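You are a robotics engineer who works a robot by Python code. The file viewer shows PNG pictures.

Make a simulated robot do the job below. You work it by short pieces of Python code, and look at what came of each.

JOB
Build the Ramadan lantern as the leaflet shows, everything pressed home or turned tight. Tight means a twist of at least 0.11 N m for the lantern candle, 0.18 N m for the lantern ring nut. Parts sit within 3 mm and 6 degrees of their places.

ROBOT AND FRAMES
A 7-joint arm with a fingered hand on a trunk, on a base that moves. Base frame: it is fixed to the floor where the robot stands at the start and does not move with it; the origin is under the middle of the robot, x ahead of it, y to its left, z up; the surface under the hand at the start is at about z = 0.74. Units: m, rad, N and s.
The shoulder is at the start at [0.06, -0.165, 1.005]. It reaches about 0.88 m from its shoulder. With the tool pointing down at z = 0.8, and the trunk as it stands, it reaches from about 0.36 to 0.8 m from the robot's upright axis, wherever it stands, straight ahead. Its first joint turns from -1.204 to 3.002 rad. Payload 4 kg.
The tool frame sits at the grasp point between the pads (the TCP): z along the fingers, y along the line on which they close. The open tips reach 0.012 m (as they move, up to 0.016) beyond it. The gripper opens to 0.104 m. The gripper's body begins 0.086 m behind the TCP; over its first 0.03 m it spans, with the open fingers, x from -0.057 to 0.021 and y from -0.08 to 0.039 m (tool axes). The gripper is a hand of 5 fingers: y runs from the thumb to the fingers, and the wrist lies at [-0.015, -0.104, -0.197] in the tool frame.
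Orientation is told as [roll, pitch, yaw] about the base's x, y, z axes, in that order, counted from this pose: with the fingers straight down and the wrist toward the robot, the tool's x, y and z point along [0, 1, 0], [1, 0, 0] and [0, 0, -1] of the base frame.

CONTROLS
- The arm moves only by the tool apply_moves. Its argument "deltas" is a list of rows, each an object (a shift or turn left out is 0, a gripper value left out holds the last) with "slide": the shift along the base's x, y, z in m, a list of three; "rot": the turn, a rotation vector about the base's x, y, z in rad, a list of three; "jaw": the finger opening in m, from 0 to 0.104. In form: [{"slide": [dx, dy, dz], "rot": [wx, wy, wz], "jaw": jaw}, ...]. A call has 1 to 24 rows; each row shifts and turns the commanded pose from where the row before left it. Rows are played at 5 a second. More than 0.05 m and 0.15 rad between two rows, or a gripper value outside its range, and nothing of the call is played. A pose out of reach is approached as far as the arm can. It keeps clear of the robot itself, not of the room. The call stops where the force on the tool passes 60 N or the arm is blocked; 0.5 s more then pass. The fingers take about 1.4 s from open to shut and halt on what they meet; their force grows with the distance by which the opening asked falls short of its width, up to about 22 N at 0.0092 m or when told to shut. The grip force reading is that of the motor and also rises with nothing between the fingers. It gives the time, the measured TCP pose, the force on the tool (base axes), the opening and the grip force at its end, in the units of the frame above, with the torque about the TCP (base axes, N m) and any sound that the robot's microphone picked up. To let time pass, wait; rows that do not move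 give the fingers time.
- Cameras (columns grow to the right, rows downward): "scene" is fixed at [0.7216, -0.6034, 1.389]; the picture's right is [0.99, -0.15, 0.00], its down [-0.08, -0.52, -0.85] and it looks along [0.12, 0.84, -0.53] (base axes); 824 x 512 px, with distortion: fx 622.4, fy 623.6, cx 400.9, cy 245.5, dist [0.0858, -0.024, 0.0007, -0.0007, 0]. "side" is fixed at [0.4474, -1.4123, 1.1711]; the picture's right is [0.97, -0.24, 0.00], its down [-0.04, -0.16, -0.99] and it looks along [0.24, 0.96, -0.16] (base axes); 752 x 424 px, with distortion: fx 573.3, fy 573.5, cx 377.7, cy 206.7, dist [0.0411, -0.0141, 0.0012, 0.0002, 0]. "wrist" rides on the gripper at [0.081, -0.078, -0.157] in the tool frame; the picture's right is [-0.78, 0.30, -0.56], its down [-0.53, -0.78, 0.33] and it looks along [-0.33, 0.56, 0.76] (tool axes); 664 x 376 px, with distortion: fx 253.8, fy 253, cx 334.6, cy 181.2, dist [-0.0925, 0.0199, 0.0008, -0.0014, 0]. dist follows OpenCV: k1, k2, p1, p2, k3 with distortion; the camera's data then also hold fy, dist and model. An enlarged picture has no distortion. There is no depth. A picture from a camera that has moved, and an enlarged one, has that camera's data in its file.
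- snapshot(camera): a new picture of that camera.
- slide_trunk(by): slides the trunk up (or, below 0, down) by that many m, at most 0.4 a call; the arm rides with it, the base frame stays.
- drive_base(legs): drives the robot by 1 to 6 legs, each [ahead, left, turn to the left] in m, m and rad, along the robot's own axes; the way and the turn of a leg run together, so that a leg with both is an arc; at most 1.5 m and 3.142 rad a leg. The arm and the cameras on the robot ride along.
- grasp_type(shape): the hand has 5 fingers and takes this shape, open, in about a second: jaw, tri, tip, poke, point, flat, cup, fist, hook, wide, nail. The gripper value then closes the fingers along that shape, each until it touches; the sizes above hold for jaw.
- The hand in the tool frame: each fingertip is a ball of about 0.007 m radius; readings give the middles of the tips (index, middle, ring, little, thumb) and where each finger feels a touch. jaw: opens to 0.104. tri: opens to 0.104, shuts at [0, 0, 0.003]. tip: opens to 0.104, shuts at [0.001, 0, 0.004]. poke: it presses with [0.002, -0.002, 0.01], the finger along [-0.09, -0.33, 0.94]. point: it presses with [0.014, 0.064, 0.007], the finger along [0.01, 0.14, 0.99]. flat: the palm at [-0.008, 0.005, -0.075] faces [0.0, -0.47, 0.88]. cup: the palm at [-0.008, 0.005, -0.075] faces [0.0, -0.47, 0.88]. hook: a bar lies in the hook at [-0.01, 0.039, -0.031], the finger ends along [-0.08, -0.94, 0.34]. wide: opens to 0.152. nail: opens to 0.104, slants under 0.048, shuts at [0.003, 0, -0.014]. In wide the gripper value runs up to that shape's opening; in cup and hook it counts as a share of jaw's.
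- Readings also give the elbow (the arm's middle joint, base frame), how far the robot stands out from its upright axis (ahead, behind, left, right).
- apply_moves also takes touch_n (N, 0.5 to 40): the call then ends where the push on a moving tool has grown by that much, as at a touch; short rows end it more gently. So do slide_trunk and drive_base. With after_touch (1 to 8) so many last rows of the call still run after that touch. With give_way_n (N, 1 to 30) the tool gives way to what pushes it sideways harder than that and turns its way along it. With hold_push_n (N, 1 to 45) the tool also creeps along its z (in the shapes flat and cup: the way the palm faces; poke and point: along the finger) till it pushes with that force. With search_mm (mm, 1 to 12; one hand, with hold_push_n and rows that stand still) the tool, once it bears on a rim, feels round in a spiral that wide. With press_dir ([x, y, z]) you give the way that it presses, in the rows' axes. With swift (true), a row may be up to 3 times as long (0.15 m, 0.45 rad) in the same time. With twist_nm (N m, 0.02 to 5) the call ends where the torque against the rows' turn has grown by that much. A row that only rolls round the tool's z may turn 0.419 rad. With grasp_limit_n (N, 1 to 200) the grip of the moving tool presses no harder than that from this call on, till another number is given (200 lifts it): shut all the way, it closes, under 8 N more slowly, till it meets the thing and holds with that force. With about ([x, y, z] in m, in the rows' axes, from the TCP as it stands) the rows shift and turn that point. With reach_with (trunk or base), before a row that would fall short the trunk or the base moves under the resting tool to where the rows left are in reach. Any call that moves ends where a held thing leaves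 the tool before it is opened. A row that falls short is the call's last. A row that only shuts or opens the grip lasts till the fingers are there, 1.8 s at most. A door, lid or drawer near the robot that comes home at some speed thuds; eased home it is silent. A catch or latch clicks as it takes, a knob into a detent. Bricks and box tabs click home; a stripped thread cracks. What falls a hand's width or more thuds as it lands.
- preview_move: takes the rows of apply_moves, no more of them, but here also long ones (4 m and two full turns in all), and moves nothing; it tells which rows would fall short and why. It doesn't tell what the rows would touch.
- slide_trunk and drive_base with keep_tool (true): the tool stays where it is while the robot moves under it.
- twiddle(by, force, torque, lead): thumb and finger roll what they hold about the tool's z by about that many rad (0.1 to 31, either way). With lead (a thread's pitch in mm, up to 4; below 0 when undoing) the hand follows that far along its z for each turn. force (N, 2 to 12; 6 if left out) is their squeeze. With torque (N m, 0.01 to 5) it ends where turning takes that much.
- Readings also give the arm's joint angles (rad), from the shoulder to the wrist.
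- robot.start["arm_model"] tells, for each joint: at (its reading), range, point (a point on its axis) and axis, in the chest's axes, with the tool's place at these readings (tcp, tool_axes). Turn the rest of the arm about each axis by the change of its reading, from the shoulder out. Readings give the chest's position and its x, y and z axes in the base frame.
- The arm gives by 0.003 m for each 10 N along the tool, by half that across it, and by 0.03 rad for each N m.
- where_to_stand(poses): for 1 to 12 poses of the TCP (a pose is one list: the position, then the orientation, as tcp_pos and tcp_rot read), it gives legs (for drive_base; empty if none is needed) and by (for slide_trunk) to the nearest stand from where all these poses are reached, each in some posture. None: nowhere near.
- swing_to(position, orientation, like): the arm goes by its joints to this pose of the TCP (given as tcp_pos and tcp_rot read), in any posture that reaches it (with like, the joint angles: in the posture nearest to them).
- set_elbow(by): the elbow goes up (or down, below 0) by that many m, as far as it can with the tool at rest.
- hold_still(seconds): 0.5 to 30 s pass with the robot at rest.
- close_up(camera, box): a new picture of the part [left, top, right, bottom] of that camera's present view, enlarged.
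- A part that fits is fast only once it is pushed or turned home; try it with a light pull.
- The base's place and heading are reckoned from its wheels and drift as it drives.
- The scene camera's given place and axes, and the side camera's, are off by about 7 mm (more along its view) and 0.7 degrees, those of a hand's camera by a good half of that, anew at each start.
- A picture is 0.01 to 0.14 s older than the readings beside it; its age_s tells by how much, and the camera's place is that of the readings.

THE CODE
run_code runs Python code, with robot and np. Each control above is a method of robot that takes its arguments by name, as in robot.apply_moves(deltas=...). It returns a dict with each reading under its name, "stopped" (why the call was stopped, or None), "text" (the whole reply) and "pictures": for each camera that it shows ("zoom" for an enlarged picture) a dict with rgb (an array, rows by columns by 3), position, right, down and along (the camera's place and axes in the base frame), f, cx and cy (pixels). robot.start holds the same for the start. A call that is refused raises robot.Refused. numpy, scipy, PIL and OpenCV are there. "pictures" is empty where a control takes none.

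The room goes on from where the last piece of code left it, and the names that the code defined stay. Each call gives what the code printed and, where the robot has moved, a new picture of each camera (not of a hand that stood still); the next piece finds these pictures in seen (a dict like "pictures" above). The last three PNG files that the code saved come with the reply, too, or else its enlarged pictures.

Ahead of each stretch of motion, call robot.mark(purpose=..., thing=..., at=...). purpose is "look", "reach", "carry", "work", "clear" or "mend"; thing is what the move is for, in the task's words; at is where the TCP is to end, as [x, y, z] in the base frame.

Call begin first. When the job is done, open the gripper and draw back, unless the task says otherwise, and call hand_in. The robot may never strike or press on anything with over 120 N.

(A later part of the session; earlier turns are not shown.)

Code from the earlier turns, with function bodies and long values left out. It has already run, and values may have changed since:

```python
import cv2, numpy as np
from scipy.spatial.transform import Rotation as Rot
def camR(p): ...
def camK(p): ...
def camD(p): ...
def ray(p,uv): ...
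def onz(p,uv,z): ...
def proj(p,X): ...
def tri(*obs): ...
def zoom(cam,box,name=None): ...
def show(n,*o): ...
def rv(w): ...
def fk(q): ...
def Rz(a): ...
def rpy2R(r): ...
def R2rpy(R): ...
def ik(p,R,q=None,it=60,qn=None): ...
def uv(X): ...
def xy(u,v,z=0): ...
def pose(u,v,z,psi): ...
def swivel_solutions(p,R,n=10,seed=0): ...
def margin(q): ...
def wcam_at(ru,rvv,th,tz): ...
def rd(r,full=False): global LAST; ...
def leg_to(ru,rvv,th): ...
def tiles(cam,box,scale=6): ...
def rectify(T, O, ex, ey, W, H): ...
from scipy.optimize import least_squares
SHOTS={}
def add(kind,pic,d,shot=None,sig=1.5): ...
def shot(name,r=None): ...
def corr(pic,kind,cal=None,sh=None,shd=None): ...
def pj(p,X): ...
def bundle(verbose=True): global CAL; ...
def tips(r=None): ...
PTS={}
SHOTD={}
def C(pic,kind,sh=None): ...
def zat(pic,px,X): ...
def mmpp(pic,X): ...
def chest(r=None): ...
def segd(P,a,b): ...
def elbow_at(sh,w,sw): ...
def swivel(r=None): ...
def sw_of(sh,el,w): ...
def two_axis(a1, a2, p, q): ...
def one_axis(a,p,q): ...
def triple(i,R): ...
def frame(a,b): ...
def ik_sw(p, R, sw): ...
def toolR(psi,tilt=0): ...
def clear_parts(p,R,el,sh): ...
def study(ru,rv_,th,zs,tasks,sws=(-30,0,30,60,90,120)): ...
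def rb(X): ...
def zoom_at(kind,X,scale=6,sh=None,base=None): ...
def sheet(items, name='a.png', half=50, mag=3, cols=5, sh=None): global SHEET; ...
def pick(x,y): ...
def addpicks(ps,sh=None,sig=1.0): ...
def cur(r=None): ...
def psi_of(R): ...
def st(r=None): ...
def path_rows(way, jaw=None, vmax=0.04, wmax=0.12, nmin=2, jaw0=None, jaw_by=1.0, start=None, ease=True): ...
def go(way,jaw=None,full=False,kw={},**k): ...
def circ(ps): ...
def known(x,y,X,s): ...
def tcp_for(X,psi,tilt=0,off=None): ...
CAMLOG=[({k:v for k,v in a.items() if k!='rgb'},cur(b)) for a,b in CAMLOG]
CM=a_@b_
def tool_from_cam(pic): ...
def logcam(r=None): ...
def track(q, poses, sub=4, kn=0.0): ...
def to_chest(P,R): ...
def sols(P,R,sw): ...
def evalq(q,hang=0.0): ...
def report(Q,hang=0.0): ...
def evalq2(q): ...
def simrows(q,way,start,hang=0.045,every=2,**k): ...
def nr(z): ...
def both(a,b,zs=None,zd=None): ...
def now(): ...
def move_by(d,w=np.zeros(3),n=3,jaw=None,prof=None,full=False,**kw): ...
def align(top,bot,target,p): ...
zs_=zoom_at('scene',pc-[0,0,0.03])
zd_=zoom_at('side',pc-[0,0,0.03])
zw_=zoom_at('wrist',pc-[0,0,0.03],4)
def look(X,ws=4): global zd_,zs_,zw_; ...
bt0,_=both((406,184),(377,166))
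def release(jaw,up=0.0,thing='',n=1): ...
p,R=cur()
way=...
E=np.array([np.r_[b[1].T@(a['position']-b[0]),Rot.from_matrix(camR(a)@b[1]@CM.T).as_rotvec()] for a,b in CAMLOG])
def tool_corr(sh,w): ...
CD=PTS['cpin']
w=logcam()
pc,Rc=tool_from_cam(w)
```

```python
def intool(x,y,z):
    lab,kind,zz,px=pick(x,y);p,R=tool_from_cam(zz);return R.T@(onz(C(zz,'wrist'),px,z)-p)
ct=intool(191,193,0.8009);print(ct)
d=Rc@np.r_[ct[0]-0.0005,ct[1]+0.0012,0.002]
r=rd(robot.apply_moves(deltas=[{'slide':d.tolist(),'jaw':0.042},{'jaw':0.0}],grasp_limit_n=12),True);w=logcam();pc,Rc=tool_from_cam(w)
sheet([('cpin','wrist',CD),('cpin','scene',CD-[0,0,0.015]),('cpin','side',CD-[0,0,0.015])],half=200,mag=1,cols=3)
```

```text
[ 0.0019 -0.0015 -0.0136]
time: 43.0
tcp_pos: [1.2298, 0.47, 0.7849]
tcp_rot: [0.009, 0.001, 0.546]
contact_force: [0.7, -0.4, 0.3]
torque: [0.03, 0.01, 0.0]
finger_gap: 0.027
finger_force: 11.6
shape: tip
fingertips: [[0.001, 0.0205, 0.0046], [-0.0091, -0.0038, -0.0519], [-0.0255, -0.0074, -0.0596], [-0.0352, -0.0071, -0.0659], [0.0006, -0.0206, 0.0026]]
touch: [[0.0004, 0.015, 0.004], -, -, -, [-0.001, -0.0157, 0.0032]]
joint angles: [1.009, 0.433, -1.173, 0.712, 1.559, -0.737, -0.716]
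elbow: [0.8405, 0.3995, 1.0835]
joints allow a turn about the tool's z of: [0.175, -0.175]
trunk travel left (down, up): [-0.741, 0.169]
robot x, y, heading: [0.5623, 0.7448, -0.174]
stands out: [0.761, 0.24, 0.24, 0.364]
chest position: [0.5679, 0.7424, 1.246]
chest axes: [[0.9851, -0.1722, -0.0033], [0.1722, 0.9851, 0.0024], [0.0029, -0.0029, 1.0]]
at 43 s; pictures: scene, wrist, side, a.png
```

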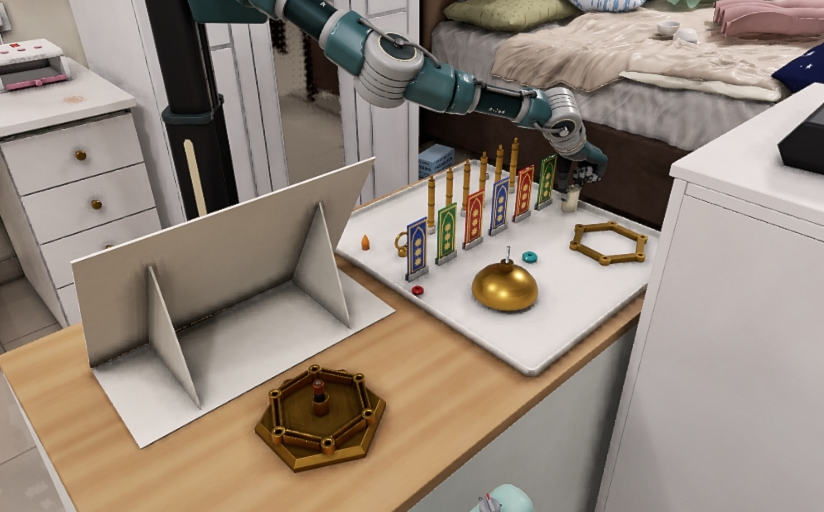

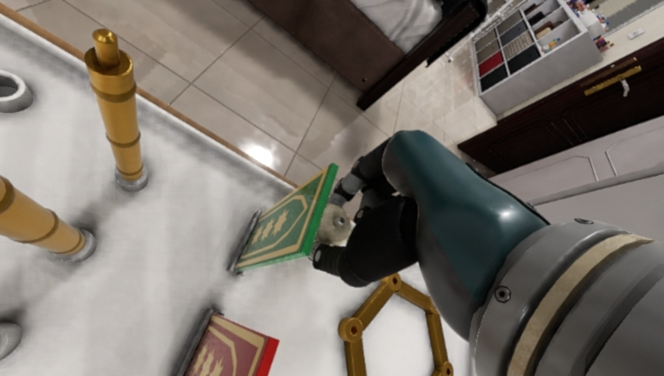

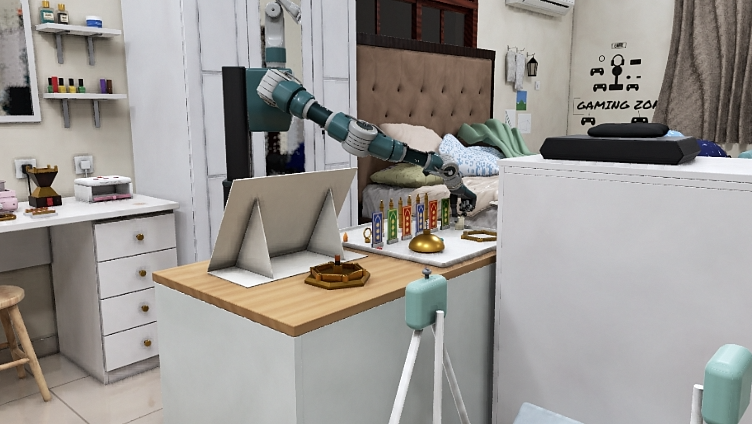

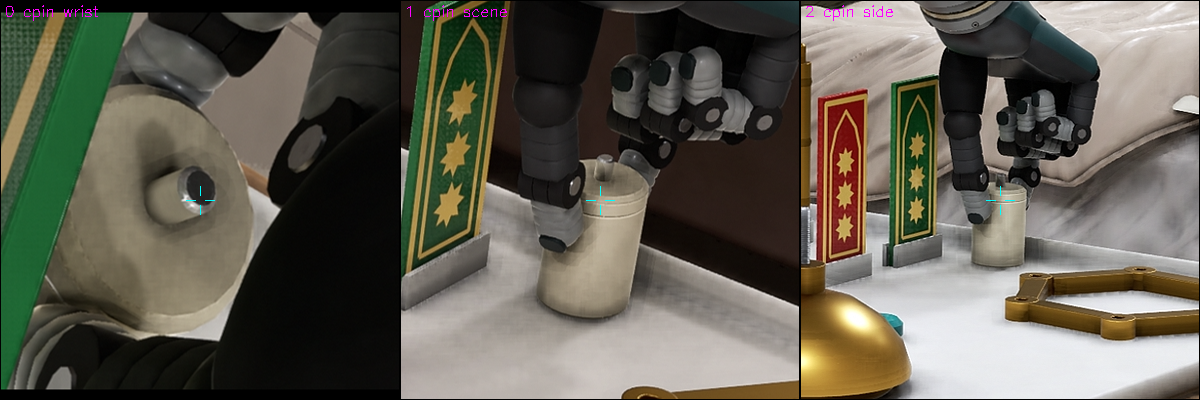

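```python
KC=PTS['KC']
robot.mark(purpose='carry',thing='lantern candle',at=[float(KC[0]),float(KC[1]),0.81])
r=rd(robot.slide_trunk(by=0.066));Cp,Cr=chest();p,R=cur()
assert r['finger_gap']>0.02 and not r['stopped']
way=[(xy(1.22,-0.34,0.905),-20),(xy(1.0,-0.40,0.935),-85),(xy(0.72,-0.42,0.93),-155),(np.r_[KC[:2],0.858],-180)]
r=go(way,vmax=0.045,wmax=0.14);w=logcam();pc,Rc=tool_from_cam(w)
look(pc-[0,0,0.025])
```

```text
t 44.4 uvz [ 1.2803 -0.3013  0.8502] rpy [0.007, -0.001, 0.543] F [-0.3, -0.6, -0.3] T [-0.02, -0.04, 0.02] gap 0.0259 11.9 stop: None
t 50.2 uvz [ 0.5627 -0.3949  0.8603] rpy [-0.004, 0.004, -2.54] F [0.4, 0.6, -0.7] T [0.0, 0.01, 0.01] gap 0.0261 11.9 stop: None
   psi -179.7 sw 58 q [ 0.445  1.424 -1.136  1.063  1.161 -1.218  2.215] elbow [ 0.6092 -0.1251  1.2515] chest z 1.3112 leaflet wrist 0.088
   miss mm [ 0.2 -1.   2.3]
at 50 s; pictures: scene, wrist, side, a.png, b.png, c.png
```

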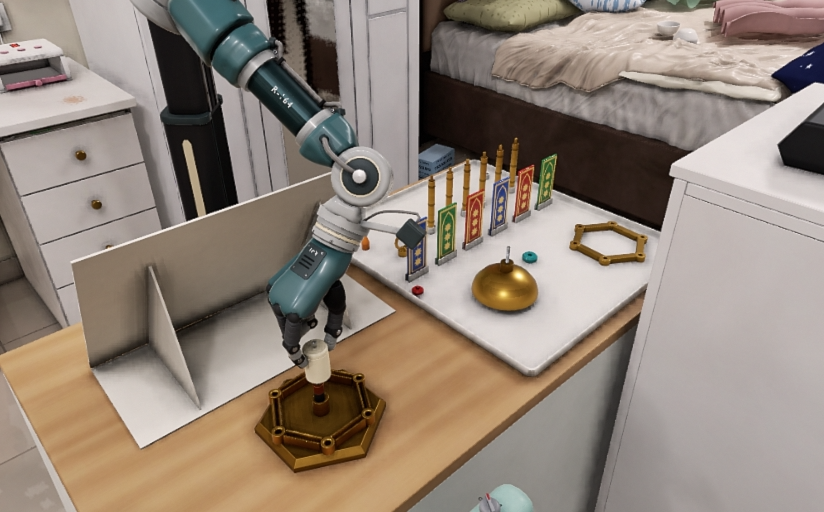

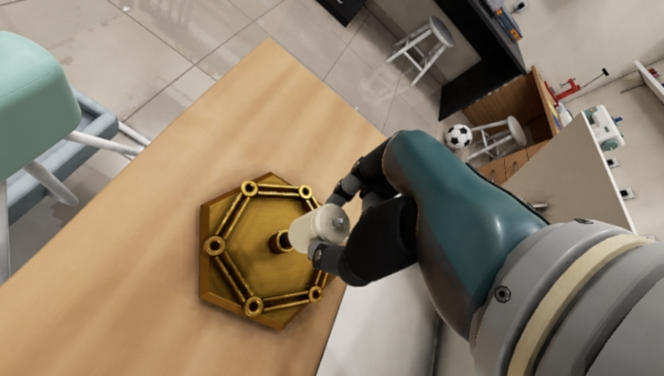

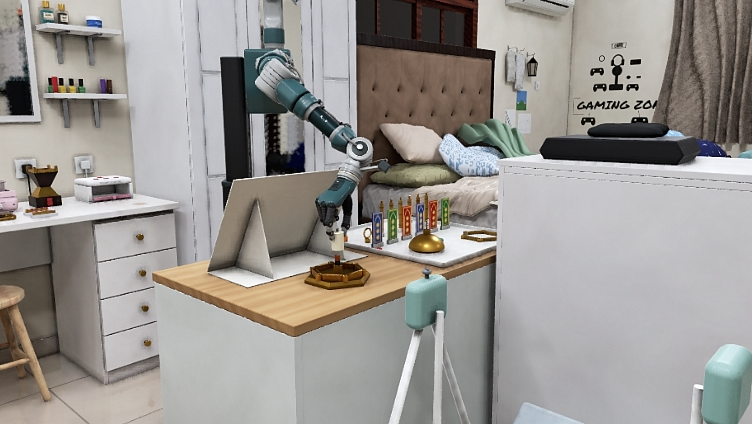

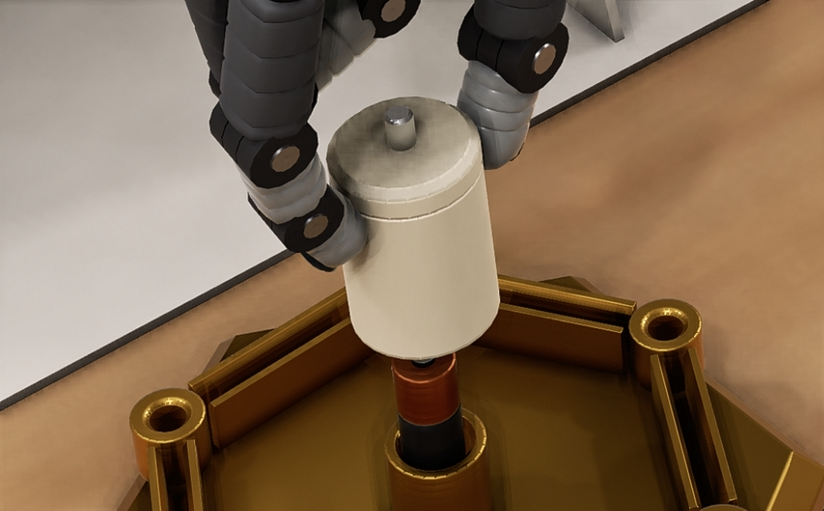

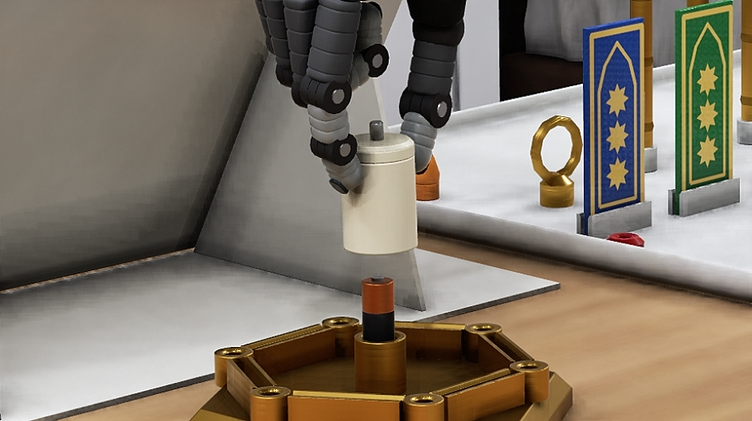

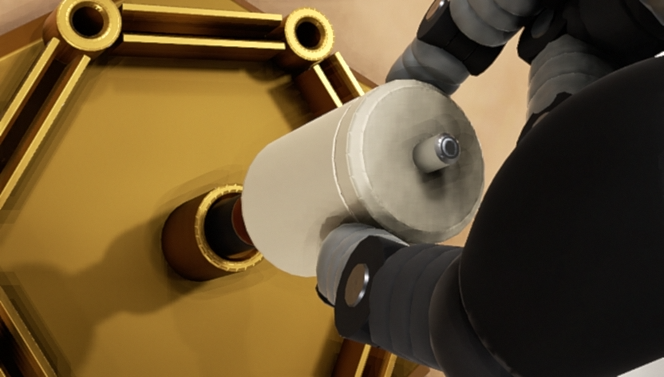

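```python
def fit_axis(obs,x0,verbose=True,tilt_sig=0.2):
    # obs: (corrected picture, kind, h, r, pixels); kind 'pt','rim','side'
    def res(x):
        b=x[:3];a=np.array([x[3],x[4],1.]);a/=np.linalg.norm(a);out=[]
        for pic,kind,h,r,pxs in obs:
            for px in pxs:
                o,d=ray(pic,px)
                if kind=='pt':
                    X=b+a*h;e=(X-o)-d*((X-o)@d);out+=list(camR(pic)[:2]@e)
                elif kind=='side':
                    n=np.cross(d,a);n/=np.linalg.norm(n);out.append(abs((b-o)@n)-r)
                else:
                    e1=np.cross(a,[1,0,0]);e1/=np.linalg.norm(e1);e2=np.cross(a,e1);t=np.linspace(0,2*np.pi,721)
                    X=b+a*h+r*(np.cos(t)[:,None]*e1+np.sin(t)[:,None]*e2)-o;E=X-np.outer(X@d,d);E2=E@camR(pic)[:2].T
                    i=np.argmin((E2[:-1]**2).sum(1));tg=E2[i+1]-E2[i];tg/=np.linalg.norm(tg);out.append(E2[i,0]*tg[1]-E2[i,1]*tg[0])
        return np.r_[np.array(out)/3e-4,x[3:]/tilt_sig]
    r=least_squares(res,np.r_[x0,0,0],x_scale=[1e-3]*3+[.02]*2,loss='soft_l1')
    a=np.array([r.x[3],r.x[4],1.]);a/=np.linalg.norm(a)
    if verbose: print('base',uv(r.x[:3]),'axis',uv(a),'rms mm %.2f'%(0.3*np.sqrt(np.mean(r.fun**2))))
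    return r.x[:3],a
s_,d_=C(zs_,'scene'),C(zd_,'side')
cb,ca=fit_axis([(s_,'pt',0.055,0,[(399,114)]),(s_,'rim',0,0.016,[(362,340),(385,354),(420,360),(455,354),(485,335)]),(s_,'side',0,0.016,[(486,180),(497,290),(345,275),(351,315)]),
 (d_,'pt',0.055,0,[(376,122)]),(d_,'rim',0,0.016,[(352,251),(380,254),(408,251)]),(d_,'side',0,0.016,[(414,160),(417,240),(342,200),(344,243)])],pc-[0,0,0.04])
print('in tool',Rc.T@(cb-pc),Rc.T@ca,'pin',Rc.T@(cb+0.055*ca-pc))
w_=C(zw_,'wrist');p_,R_=tool_from_cam(zw_)
b2,a2=fit_axis([(w_,'pt',0.055,0,[(450,147)]),(w_,'rim',0,0.016,[(244,185),(246,235),(270,262),(300,276)]),(w_,'side',0,0.016,[(275,141),(345,104)]),(w_,'rim',0.0455,0.016,[(484,170),(470,220),(440,90),(470,125)])],pc-[0,0,0.04]);print(R_.T@(b2-p_),R_.T@a2)
```

```text
base [ 0.563  -0.3948  0.8211] axis [-0.0308 -0.0032  0.9995] rms mm 0.33
in tool [ 0.0009 -0.0005  0.0381] [-0.0027  0.0258 -0.9997] pin [ 0.0007  0.0009 -0.0169]
base [ 0.5628 -0.3925  0.8169] axis [-0.0437  0.0148  0.9989] rms mm 0.18
[-0.0014 -0.0003  0.0423] [-0.0207  0.0387 -0.999 ]
at 50 s; pictures: none, as the robot has not moved
```

```python
cb_t=Rc.T@(cb-pc);ca_t=Rc.T@ca
d,wv=align(cb+ca*0.05,cb,np.r_[KC[:2],0.810],pc);print(d,wv)
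rows=[{'slide':(d*0.5).tolist(),'rot':(wv*0.5).tolist()}]*2+[{'slide':[0,0,-0.005]}]*9
r=rd(robot.apply_moves(deltas=rows,touch_n=3),True);st();pc,Rc=now();print('bottom',uv(pc+Rc@cb_t))
look(pc-[0,0,0.025])
```

```text
[-0.      0.0012 -0.0111] [-0.0199  0.0237  0.    ]
time: 52.9
tcp_pos: [0.687, -0.0097, 0.8131]
tcp_rot: [-0.003, -0.03, -2.539]
contact_force: [0.4, -0.1, 0.6]
torque: [0.0, -0.02, -0.04]
finger_gap: 0.0263
finger_force: 11.7
shape: tip
fingertips: [[0.0012, 0.019, 0.0045], [-0.0077, -0.0019, -0.0597], [-0.0253, -0.005, -0.0653], [-0.0371, -0.0045, -0.0703], [0.0006, -0.0206, 0.0026]]
touch: [[0.0016, 0.0147, 0.0039], -, -, -, [-0.0001, -0.0159, 0.0028]]
joint angles: [0.482, 1.285, -1.216, 0.894, 1.121, -1.166, 2.22]
elbow: [0.5977, 0.2472, 1.2165]
joints allow a turn about the tool's z of: [0.349, -1.396]
trunk travel left (down, up): [-0.808, 0.102]
robot x, y, heading: [0.5623, 0.7449, -0.174]
stands out: [0.37, 0.24, 0.24, 0.763]
chest position: [0.5648, 0.7397, 1.3136]
chest axes: [[0.9851, -0.1722, -0.001], [0.1722, 0.9851, 0.0045], [0.0003, -0.0046, 1.0]]
stopped in row 11: the force on the tool changed by as much as was asked; the commanded pose now lies on the row's line, as far along as the tool got
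   psi -179.7 sw 56 q [ 0.482  1.285 -1.216  0.894  1.121 -1.166  2.22 ] elbow [ 0.6333 -0.1315  1.2165] chest z 1.3136 leaflet fore 0.053
bottom [ 0.5621 -0.3954  0.7746]
at 53 s; pictures: scene, wrist, side, a.png, b.png, c.png
```

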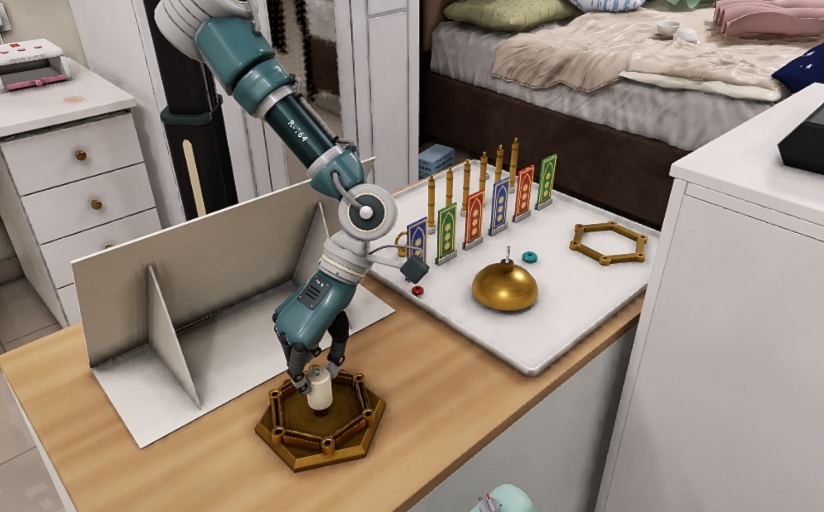

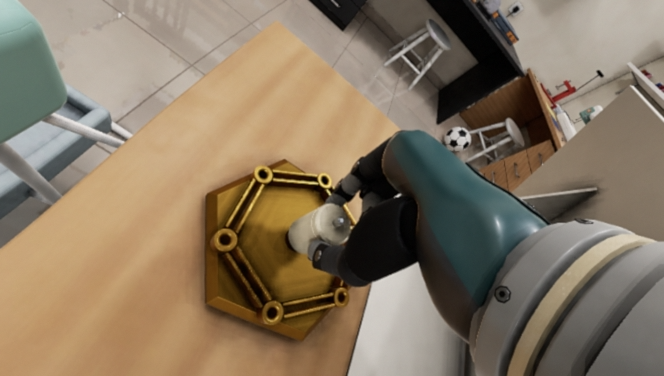

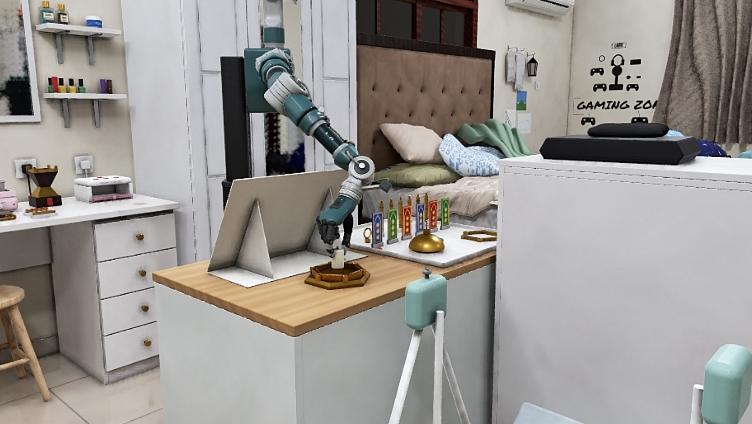

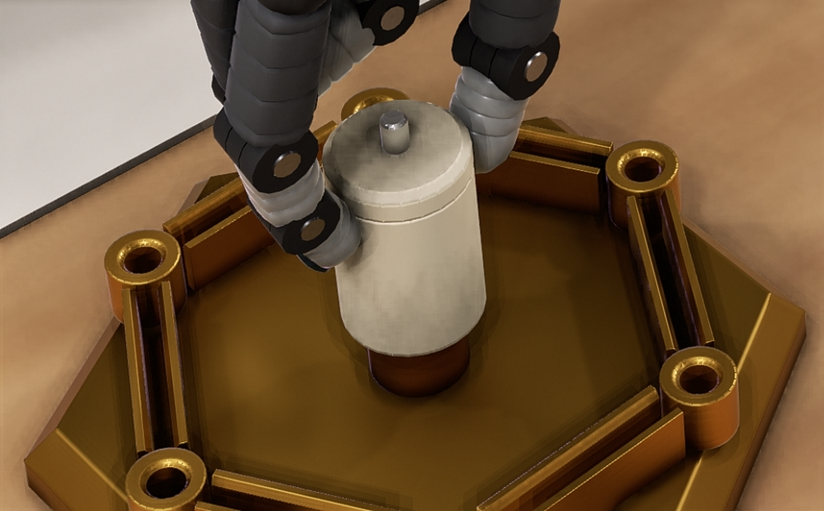

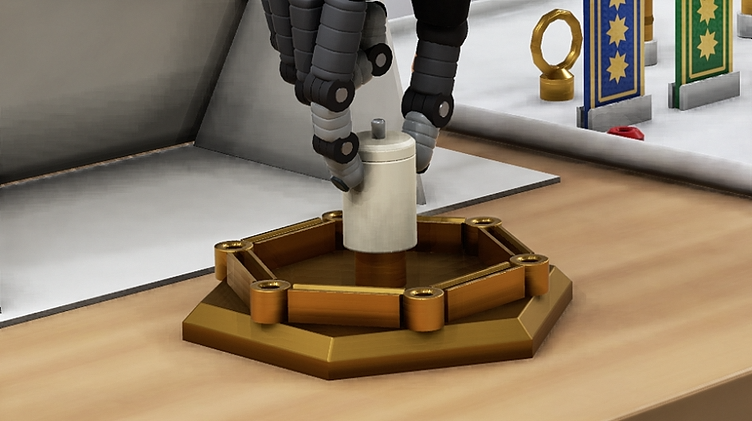

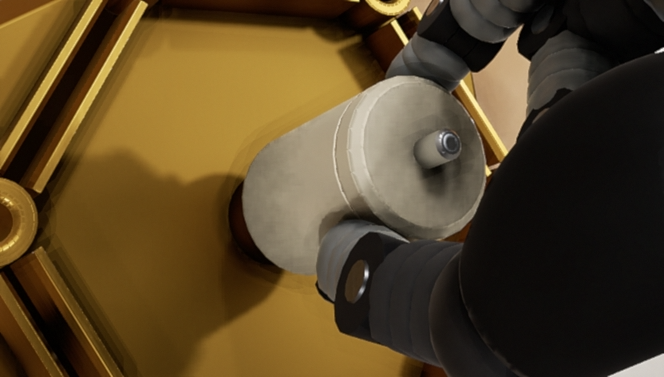

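```python
def pin_now(a,b): X,e=both(a,b);print('pin',uv(X),e);return X
pin0=pin_now((394,120),(378,120))
robot.mark(purpose='work',thing='lantern candle',at=(pc-[0,0,0.006]).tolist())
r=rd(robot.twiddle(by=1.6,force=8,torque=0.10,lead=2.5),True);st()
look(np.r_[KC[:2],0.79]);print(pj(C(zs_,'scene'),pin0),pj(C(zd_,'side'),pin0))
```

```text
pin [ 0.5616 -0.3948  0.8296] [0.0003, 0.0003]
time: 59.8
tcp_pos: [0.6868, -0.0097, 0.8128]
tcp_rot: [-0.001, -0.032, -2.539]
contact_force: [-0.4, 0.4, 0.7]
torque: [0.0, 0.02, 0.01]
finger_gap: 0.0307
finger_force: 0.0
shape: tip
fingertips: [[0.0085, 0.0229, 0.0038], [-0.0088, -0.0017, -0.0518], [-0.025, -0.0057, -0.0591], [-0.0361, -0.0072, -0.0644], [-0.008, -0.0221, 0.0026]]
joint angles: [0.482, 1.285, -1.216, 0.895, 1.119, -1.166, 2.224]
elbow: [0.5959, 0.2494, 1.2147]
trunk travel left (down, up): [-0.808, 0.102]
robot x, y, heading: [0.5623, 0.7448, -0.174]
stands out: [0.37, 0.24, 0.24, 0.769]
chest position: [0.5648, 0.7393, 1.3137]
chest axes: [[0.9851, -0.1722, -0.0011], [0.1722, 0.9851, 0.0048], [0.0003, -0.0049, 1.0]]
fingers rolled: 1.641
strokes: 3
   psi -179.7 sw 58 q [ 0.482  1.285 -1.216  0.895  1.119 -1.166  2.224] elbow [ 0.633  -0.1287  1.2147] chest z 1.3137 leaflet fore 0.052
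[398.7126 131.3586] [378.6195 125.9688]
at 60 s; pictures: scene, wrist, side, a.png, b.png, c.png
```

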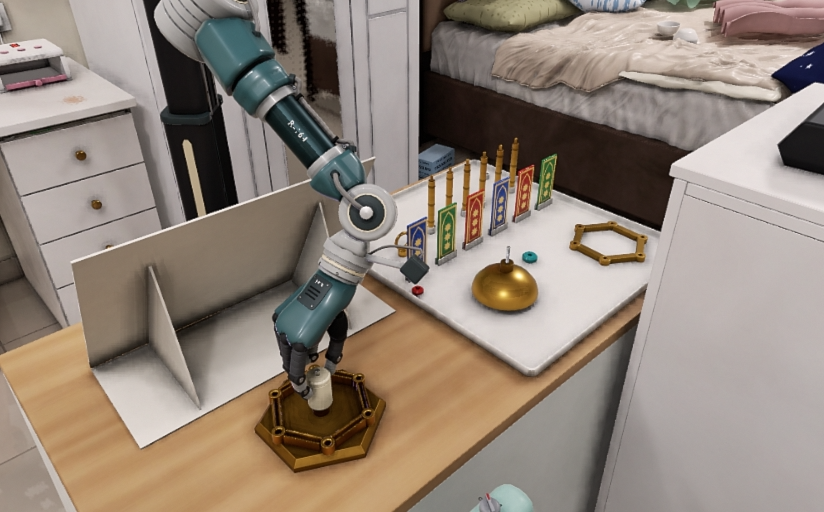

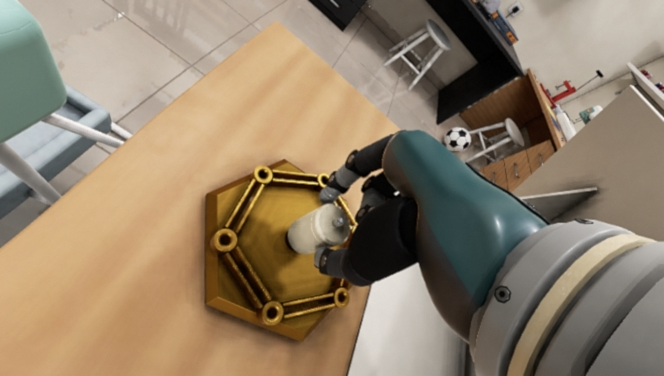

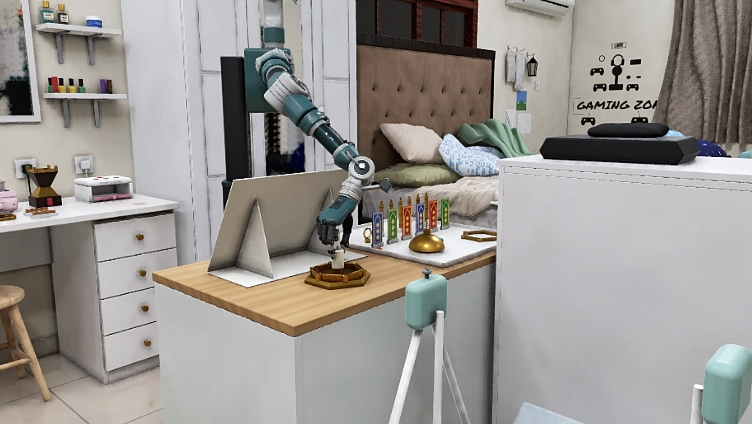

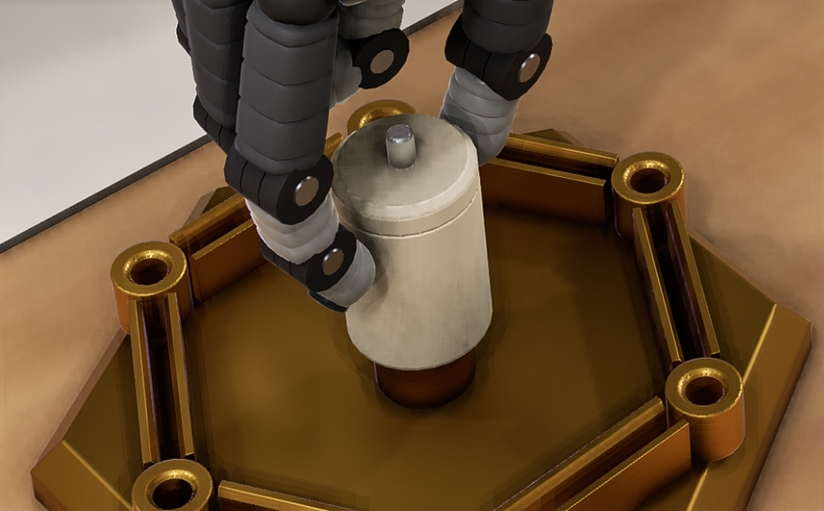

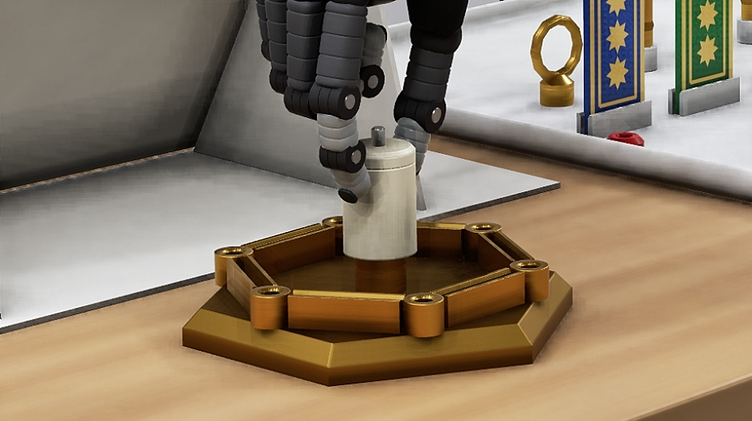

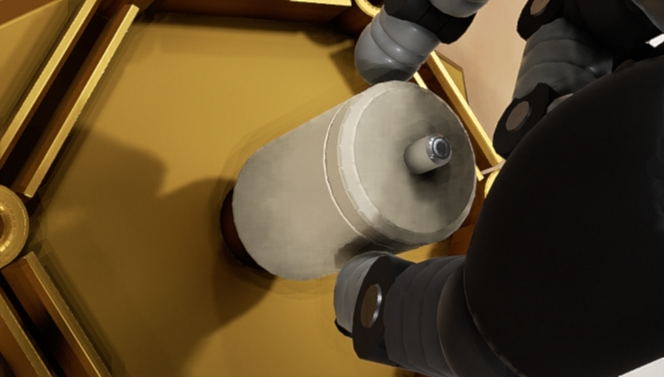

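```python
pin1=pin_now((400,133),(378,127.5))
r=rd(robot.twiddle(by=7,force=8,torque=0.10,lead=2.0),True);st()
look(np.r_[KC[:2],0.79])
```

```text
pin [ 0.5618 -0.3945  0.8289] [0.0002, 0.0002]
time: 84.5
tcp_pos: [0.6866, -0.0098, 0.81]
tcp_rot: [-0.001, -0.032, -2.539]
contact_force: [-0.6, -0.3, 1.0]
mean force: [1.54, 0.66, 0.15]
torque: [0.02, -0.02, -0.04]
finger_gap: 0.0255
finger_force: 0.1
shape: tip
fingertips: [[0.0084, 0.0231, 0.0054], [-0.0083, -0.0023, -0.0518], [-0.025, -0.0057, -0.0591], [-0.0366, -0.0053, -0.0653], [-0.0085, -0.0227, 0.0041]]
joint angles: [0.48, 1.278, -1.216, 0.885, 1.117, -1.162, 2.22]
elbow: [0.5971, 0.2468, 1.2124]
trunk travel left (down, up): [-0.808, 0.102]
robot x, y, heading: [0.5623, 0.7448, -0.174]
stands out: [0.37, 0.24, 0.24, 0.768]
chest position: [0.5648, 0.7393, 1.3137]
chest axes: [[0.985, -0.1723, -0.0011], [0.1723, 0.985, 0.0048], [0.0003, -0.0049, 1.0]]
fingers rolled: 7.034
strokes: 11
   psi -179.7 sw 57 q [ 0.48   1.278 -1.216  0.885  1.117 -1.162  2.22 ] elbow [ 0.6326 -0.1315  1.2124] chest z 1.3137 leaflet fore 0.05
at 85 s; pictures: scene, wrist, side, a.png, b.png, c.png
```

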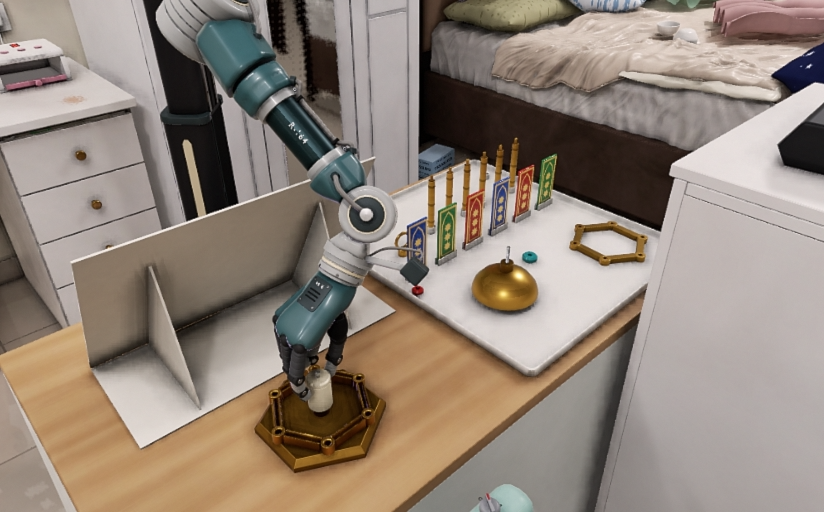

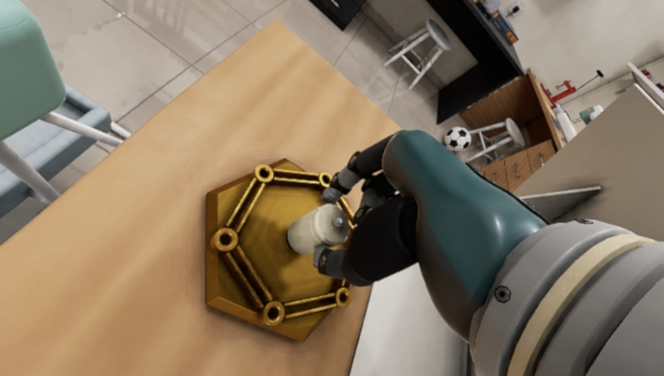

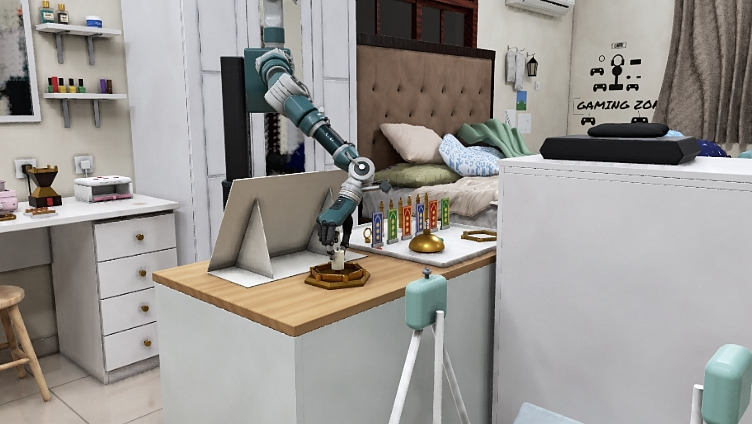

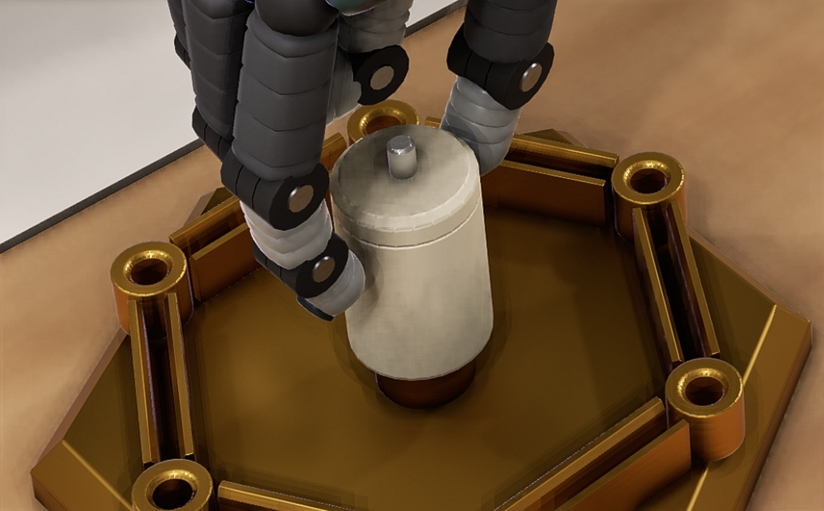

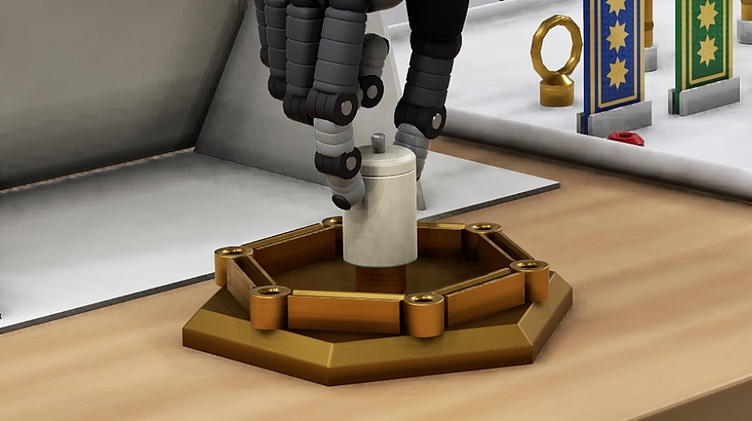

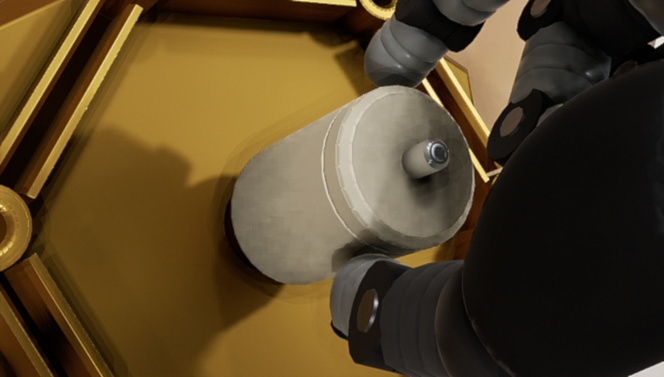

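```python
pin2=pin_now((401,144),(378.5,134))
r=rd(robot.twiddle(by=16,force=8,torque=0.10,lead=2.5),True);st()
look(np.r_[KC[:2],0.79])
```

```text
pin [ 0.5616 -0.3949  0.8261] [0.0001, 0.0001]
time: 103.7
tcp_pos: [0.6877, -0.0099, 0.8085]
tcp_rot: [-0.001, -0.032, -2.539]
contact_force: [-1.0, 0.4, -0.1]
mean force: [0.1, 0.45, -0.11]
torque: [0.01, -0.02, -0.03]
finger_gap: 0.0353
finger_force: 0.1
shape: tip
fingertips: [[0.0004, 0.0257, 0.004], [-0.0089, -0.0027, -0.0512], [-0.025, -0.0057, -0.0591], [-0.0373, -0.0065, -0.0645], [0.0005, -0.0265, 0.0028]]
joint angles: [0.48, 1.271, -1.216, 0.876, 1.117, -1.159, 2.218]
elbow: [0.5992, 0.2457, 1.2132]
trunk travel left (down, up): [-0.808, 0.102]
robot x, y, heading: [0.5623, 0.7448, -0.174]
stands out: [0.37, 0.24, 0.24, 0.764]
chest position: [0.5648, 0.7394, 1.3137]
chest axes: [[0.9851, -0.172, -0.0011], [0.172, 0.9851, 0.0047], [0.0003, -0.0049, 1.0]]
fingers rolled: 5.568
strokes: 8
stopped: the twist at the wrist rose to the torque asked for
   psi -179.7 sw 56 q [ 0.48   1.271 -1.216  0.876  1.117 -1.159  2.218] elbow [ 0.6337 -0.1336  1.2132] chest z 1.3137 leaflet fore 0.05
at 104 s; pictures: scene, wrist, side, a.png, b.png, c.png
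```

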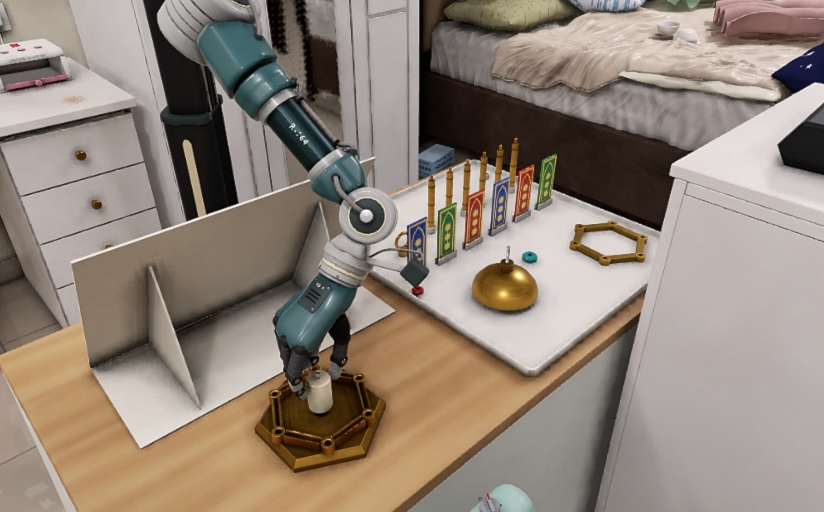

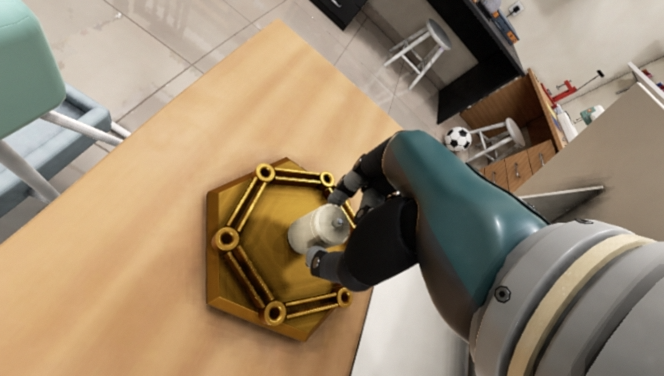

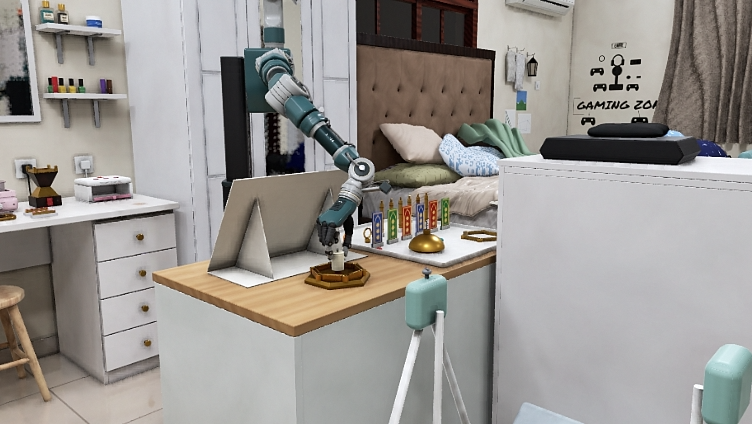

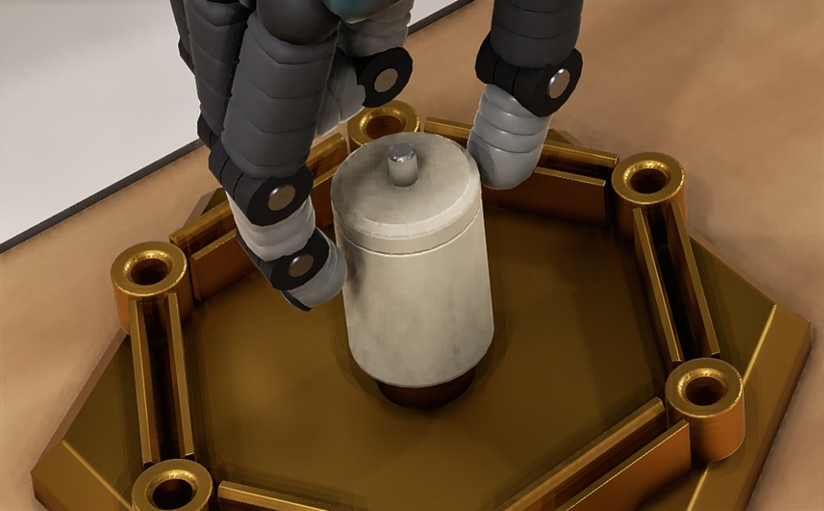

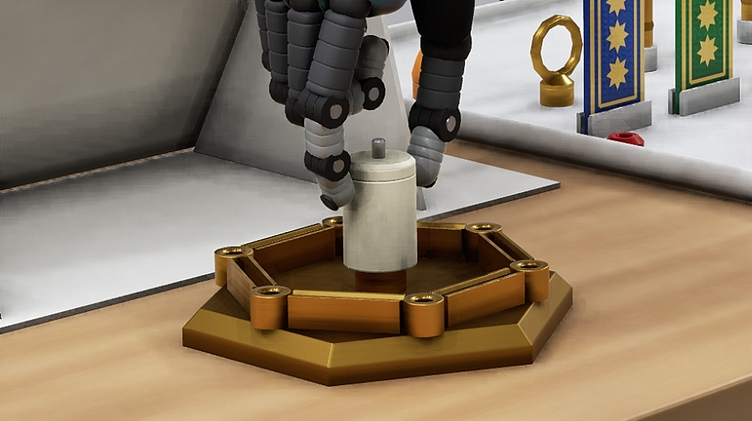

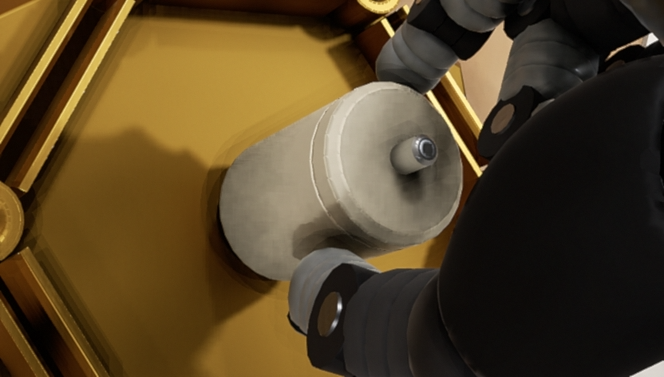

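```python
pin3=pin_now((402,151),(378.5,139))
r=rd(robot.twiddle(by=0.5,force=12,torque=0.16,lead=2.5),True);st()
look(np.r_[KC[:2],0.79])
```

```text
pin [ 0.5617 -0.3946  0.8238] [0.0002, 0.0002]
time: 109.0
tcp_pos: [0.6874, -0.0098, 0.8084]
tcp_rot: [-0.001, -0.032, -2.539]
contact_force: [-0.3, -0.3, 0.7]
mean force: [-0.49, 0.63, -0.11]
torque: [0.0, -0.02, 0.0]
finger_gap: 0.0384
finger_force: 0.0
shape: tip
fingertips: [[0.003, 0.024, 0.0046], [-0.0089, -0.0025, -0.0526], [-0.025, -0.0057, -0.0591], [-0.0373, -0.0065, -0.0645], [-0.0027, -0.0262, 0.0018]]
joint angles: [0.48, 1.271, -1.216, 0.876, 1.117, -1.159, 2.218]
elbow: [0.602, 0.2451, 1.2095]
trunk travel left (down, up): [-0.808, 0.102]
robot x, y, heading: [0.5622, 0.7449, -0.174]
stands out: [0.37, 0.24, 0.24, 0.767]
chest position: [0.5648, 0.7394, 1.3137]
chest axes: [[0.985, -0.1724, -0.0012], [0.1724, 0.985, 0.0048], [0.0003, -0.0049, 1.0]]
fingers rolled: 0.122
strokes: 1
stopped: the twist at the wrist rose to the torque asked for
   psi -179.7 sw 56 q [ 0.48   1.271 -1.216  0.876  1.117 -1.159  2.218] elbow [ 0.6357 -0.1357  1.2095] chest z 1.3137 leaflet fore 0.05
at 109 s; pictures: scene, wrist, side, a.png, b.png, c.png
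```

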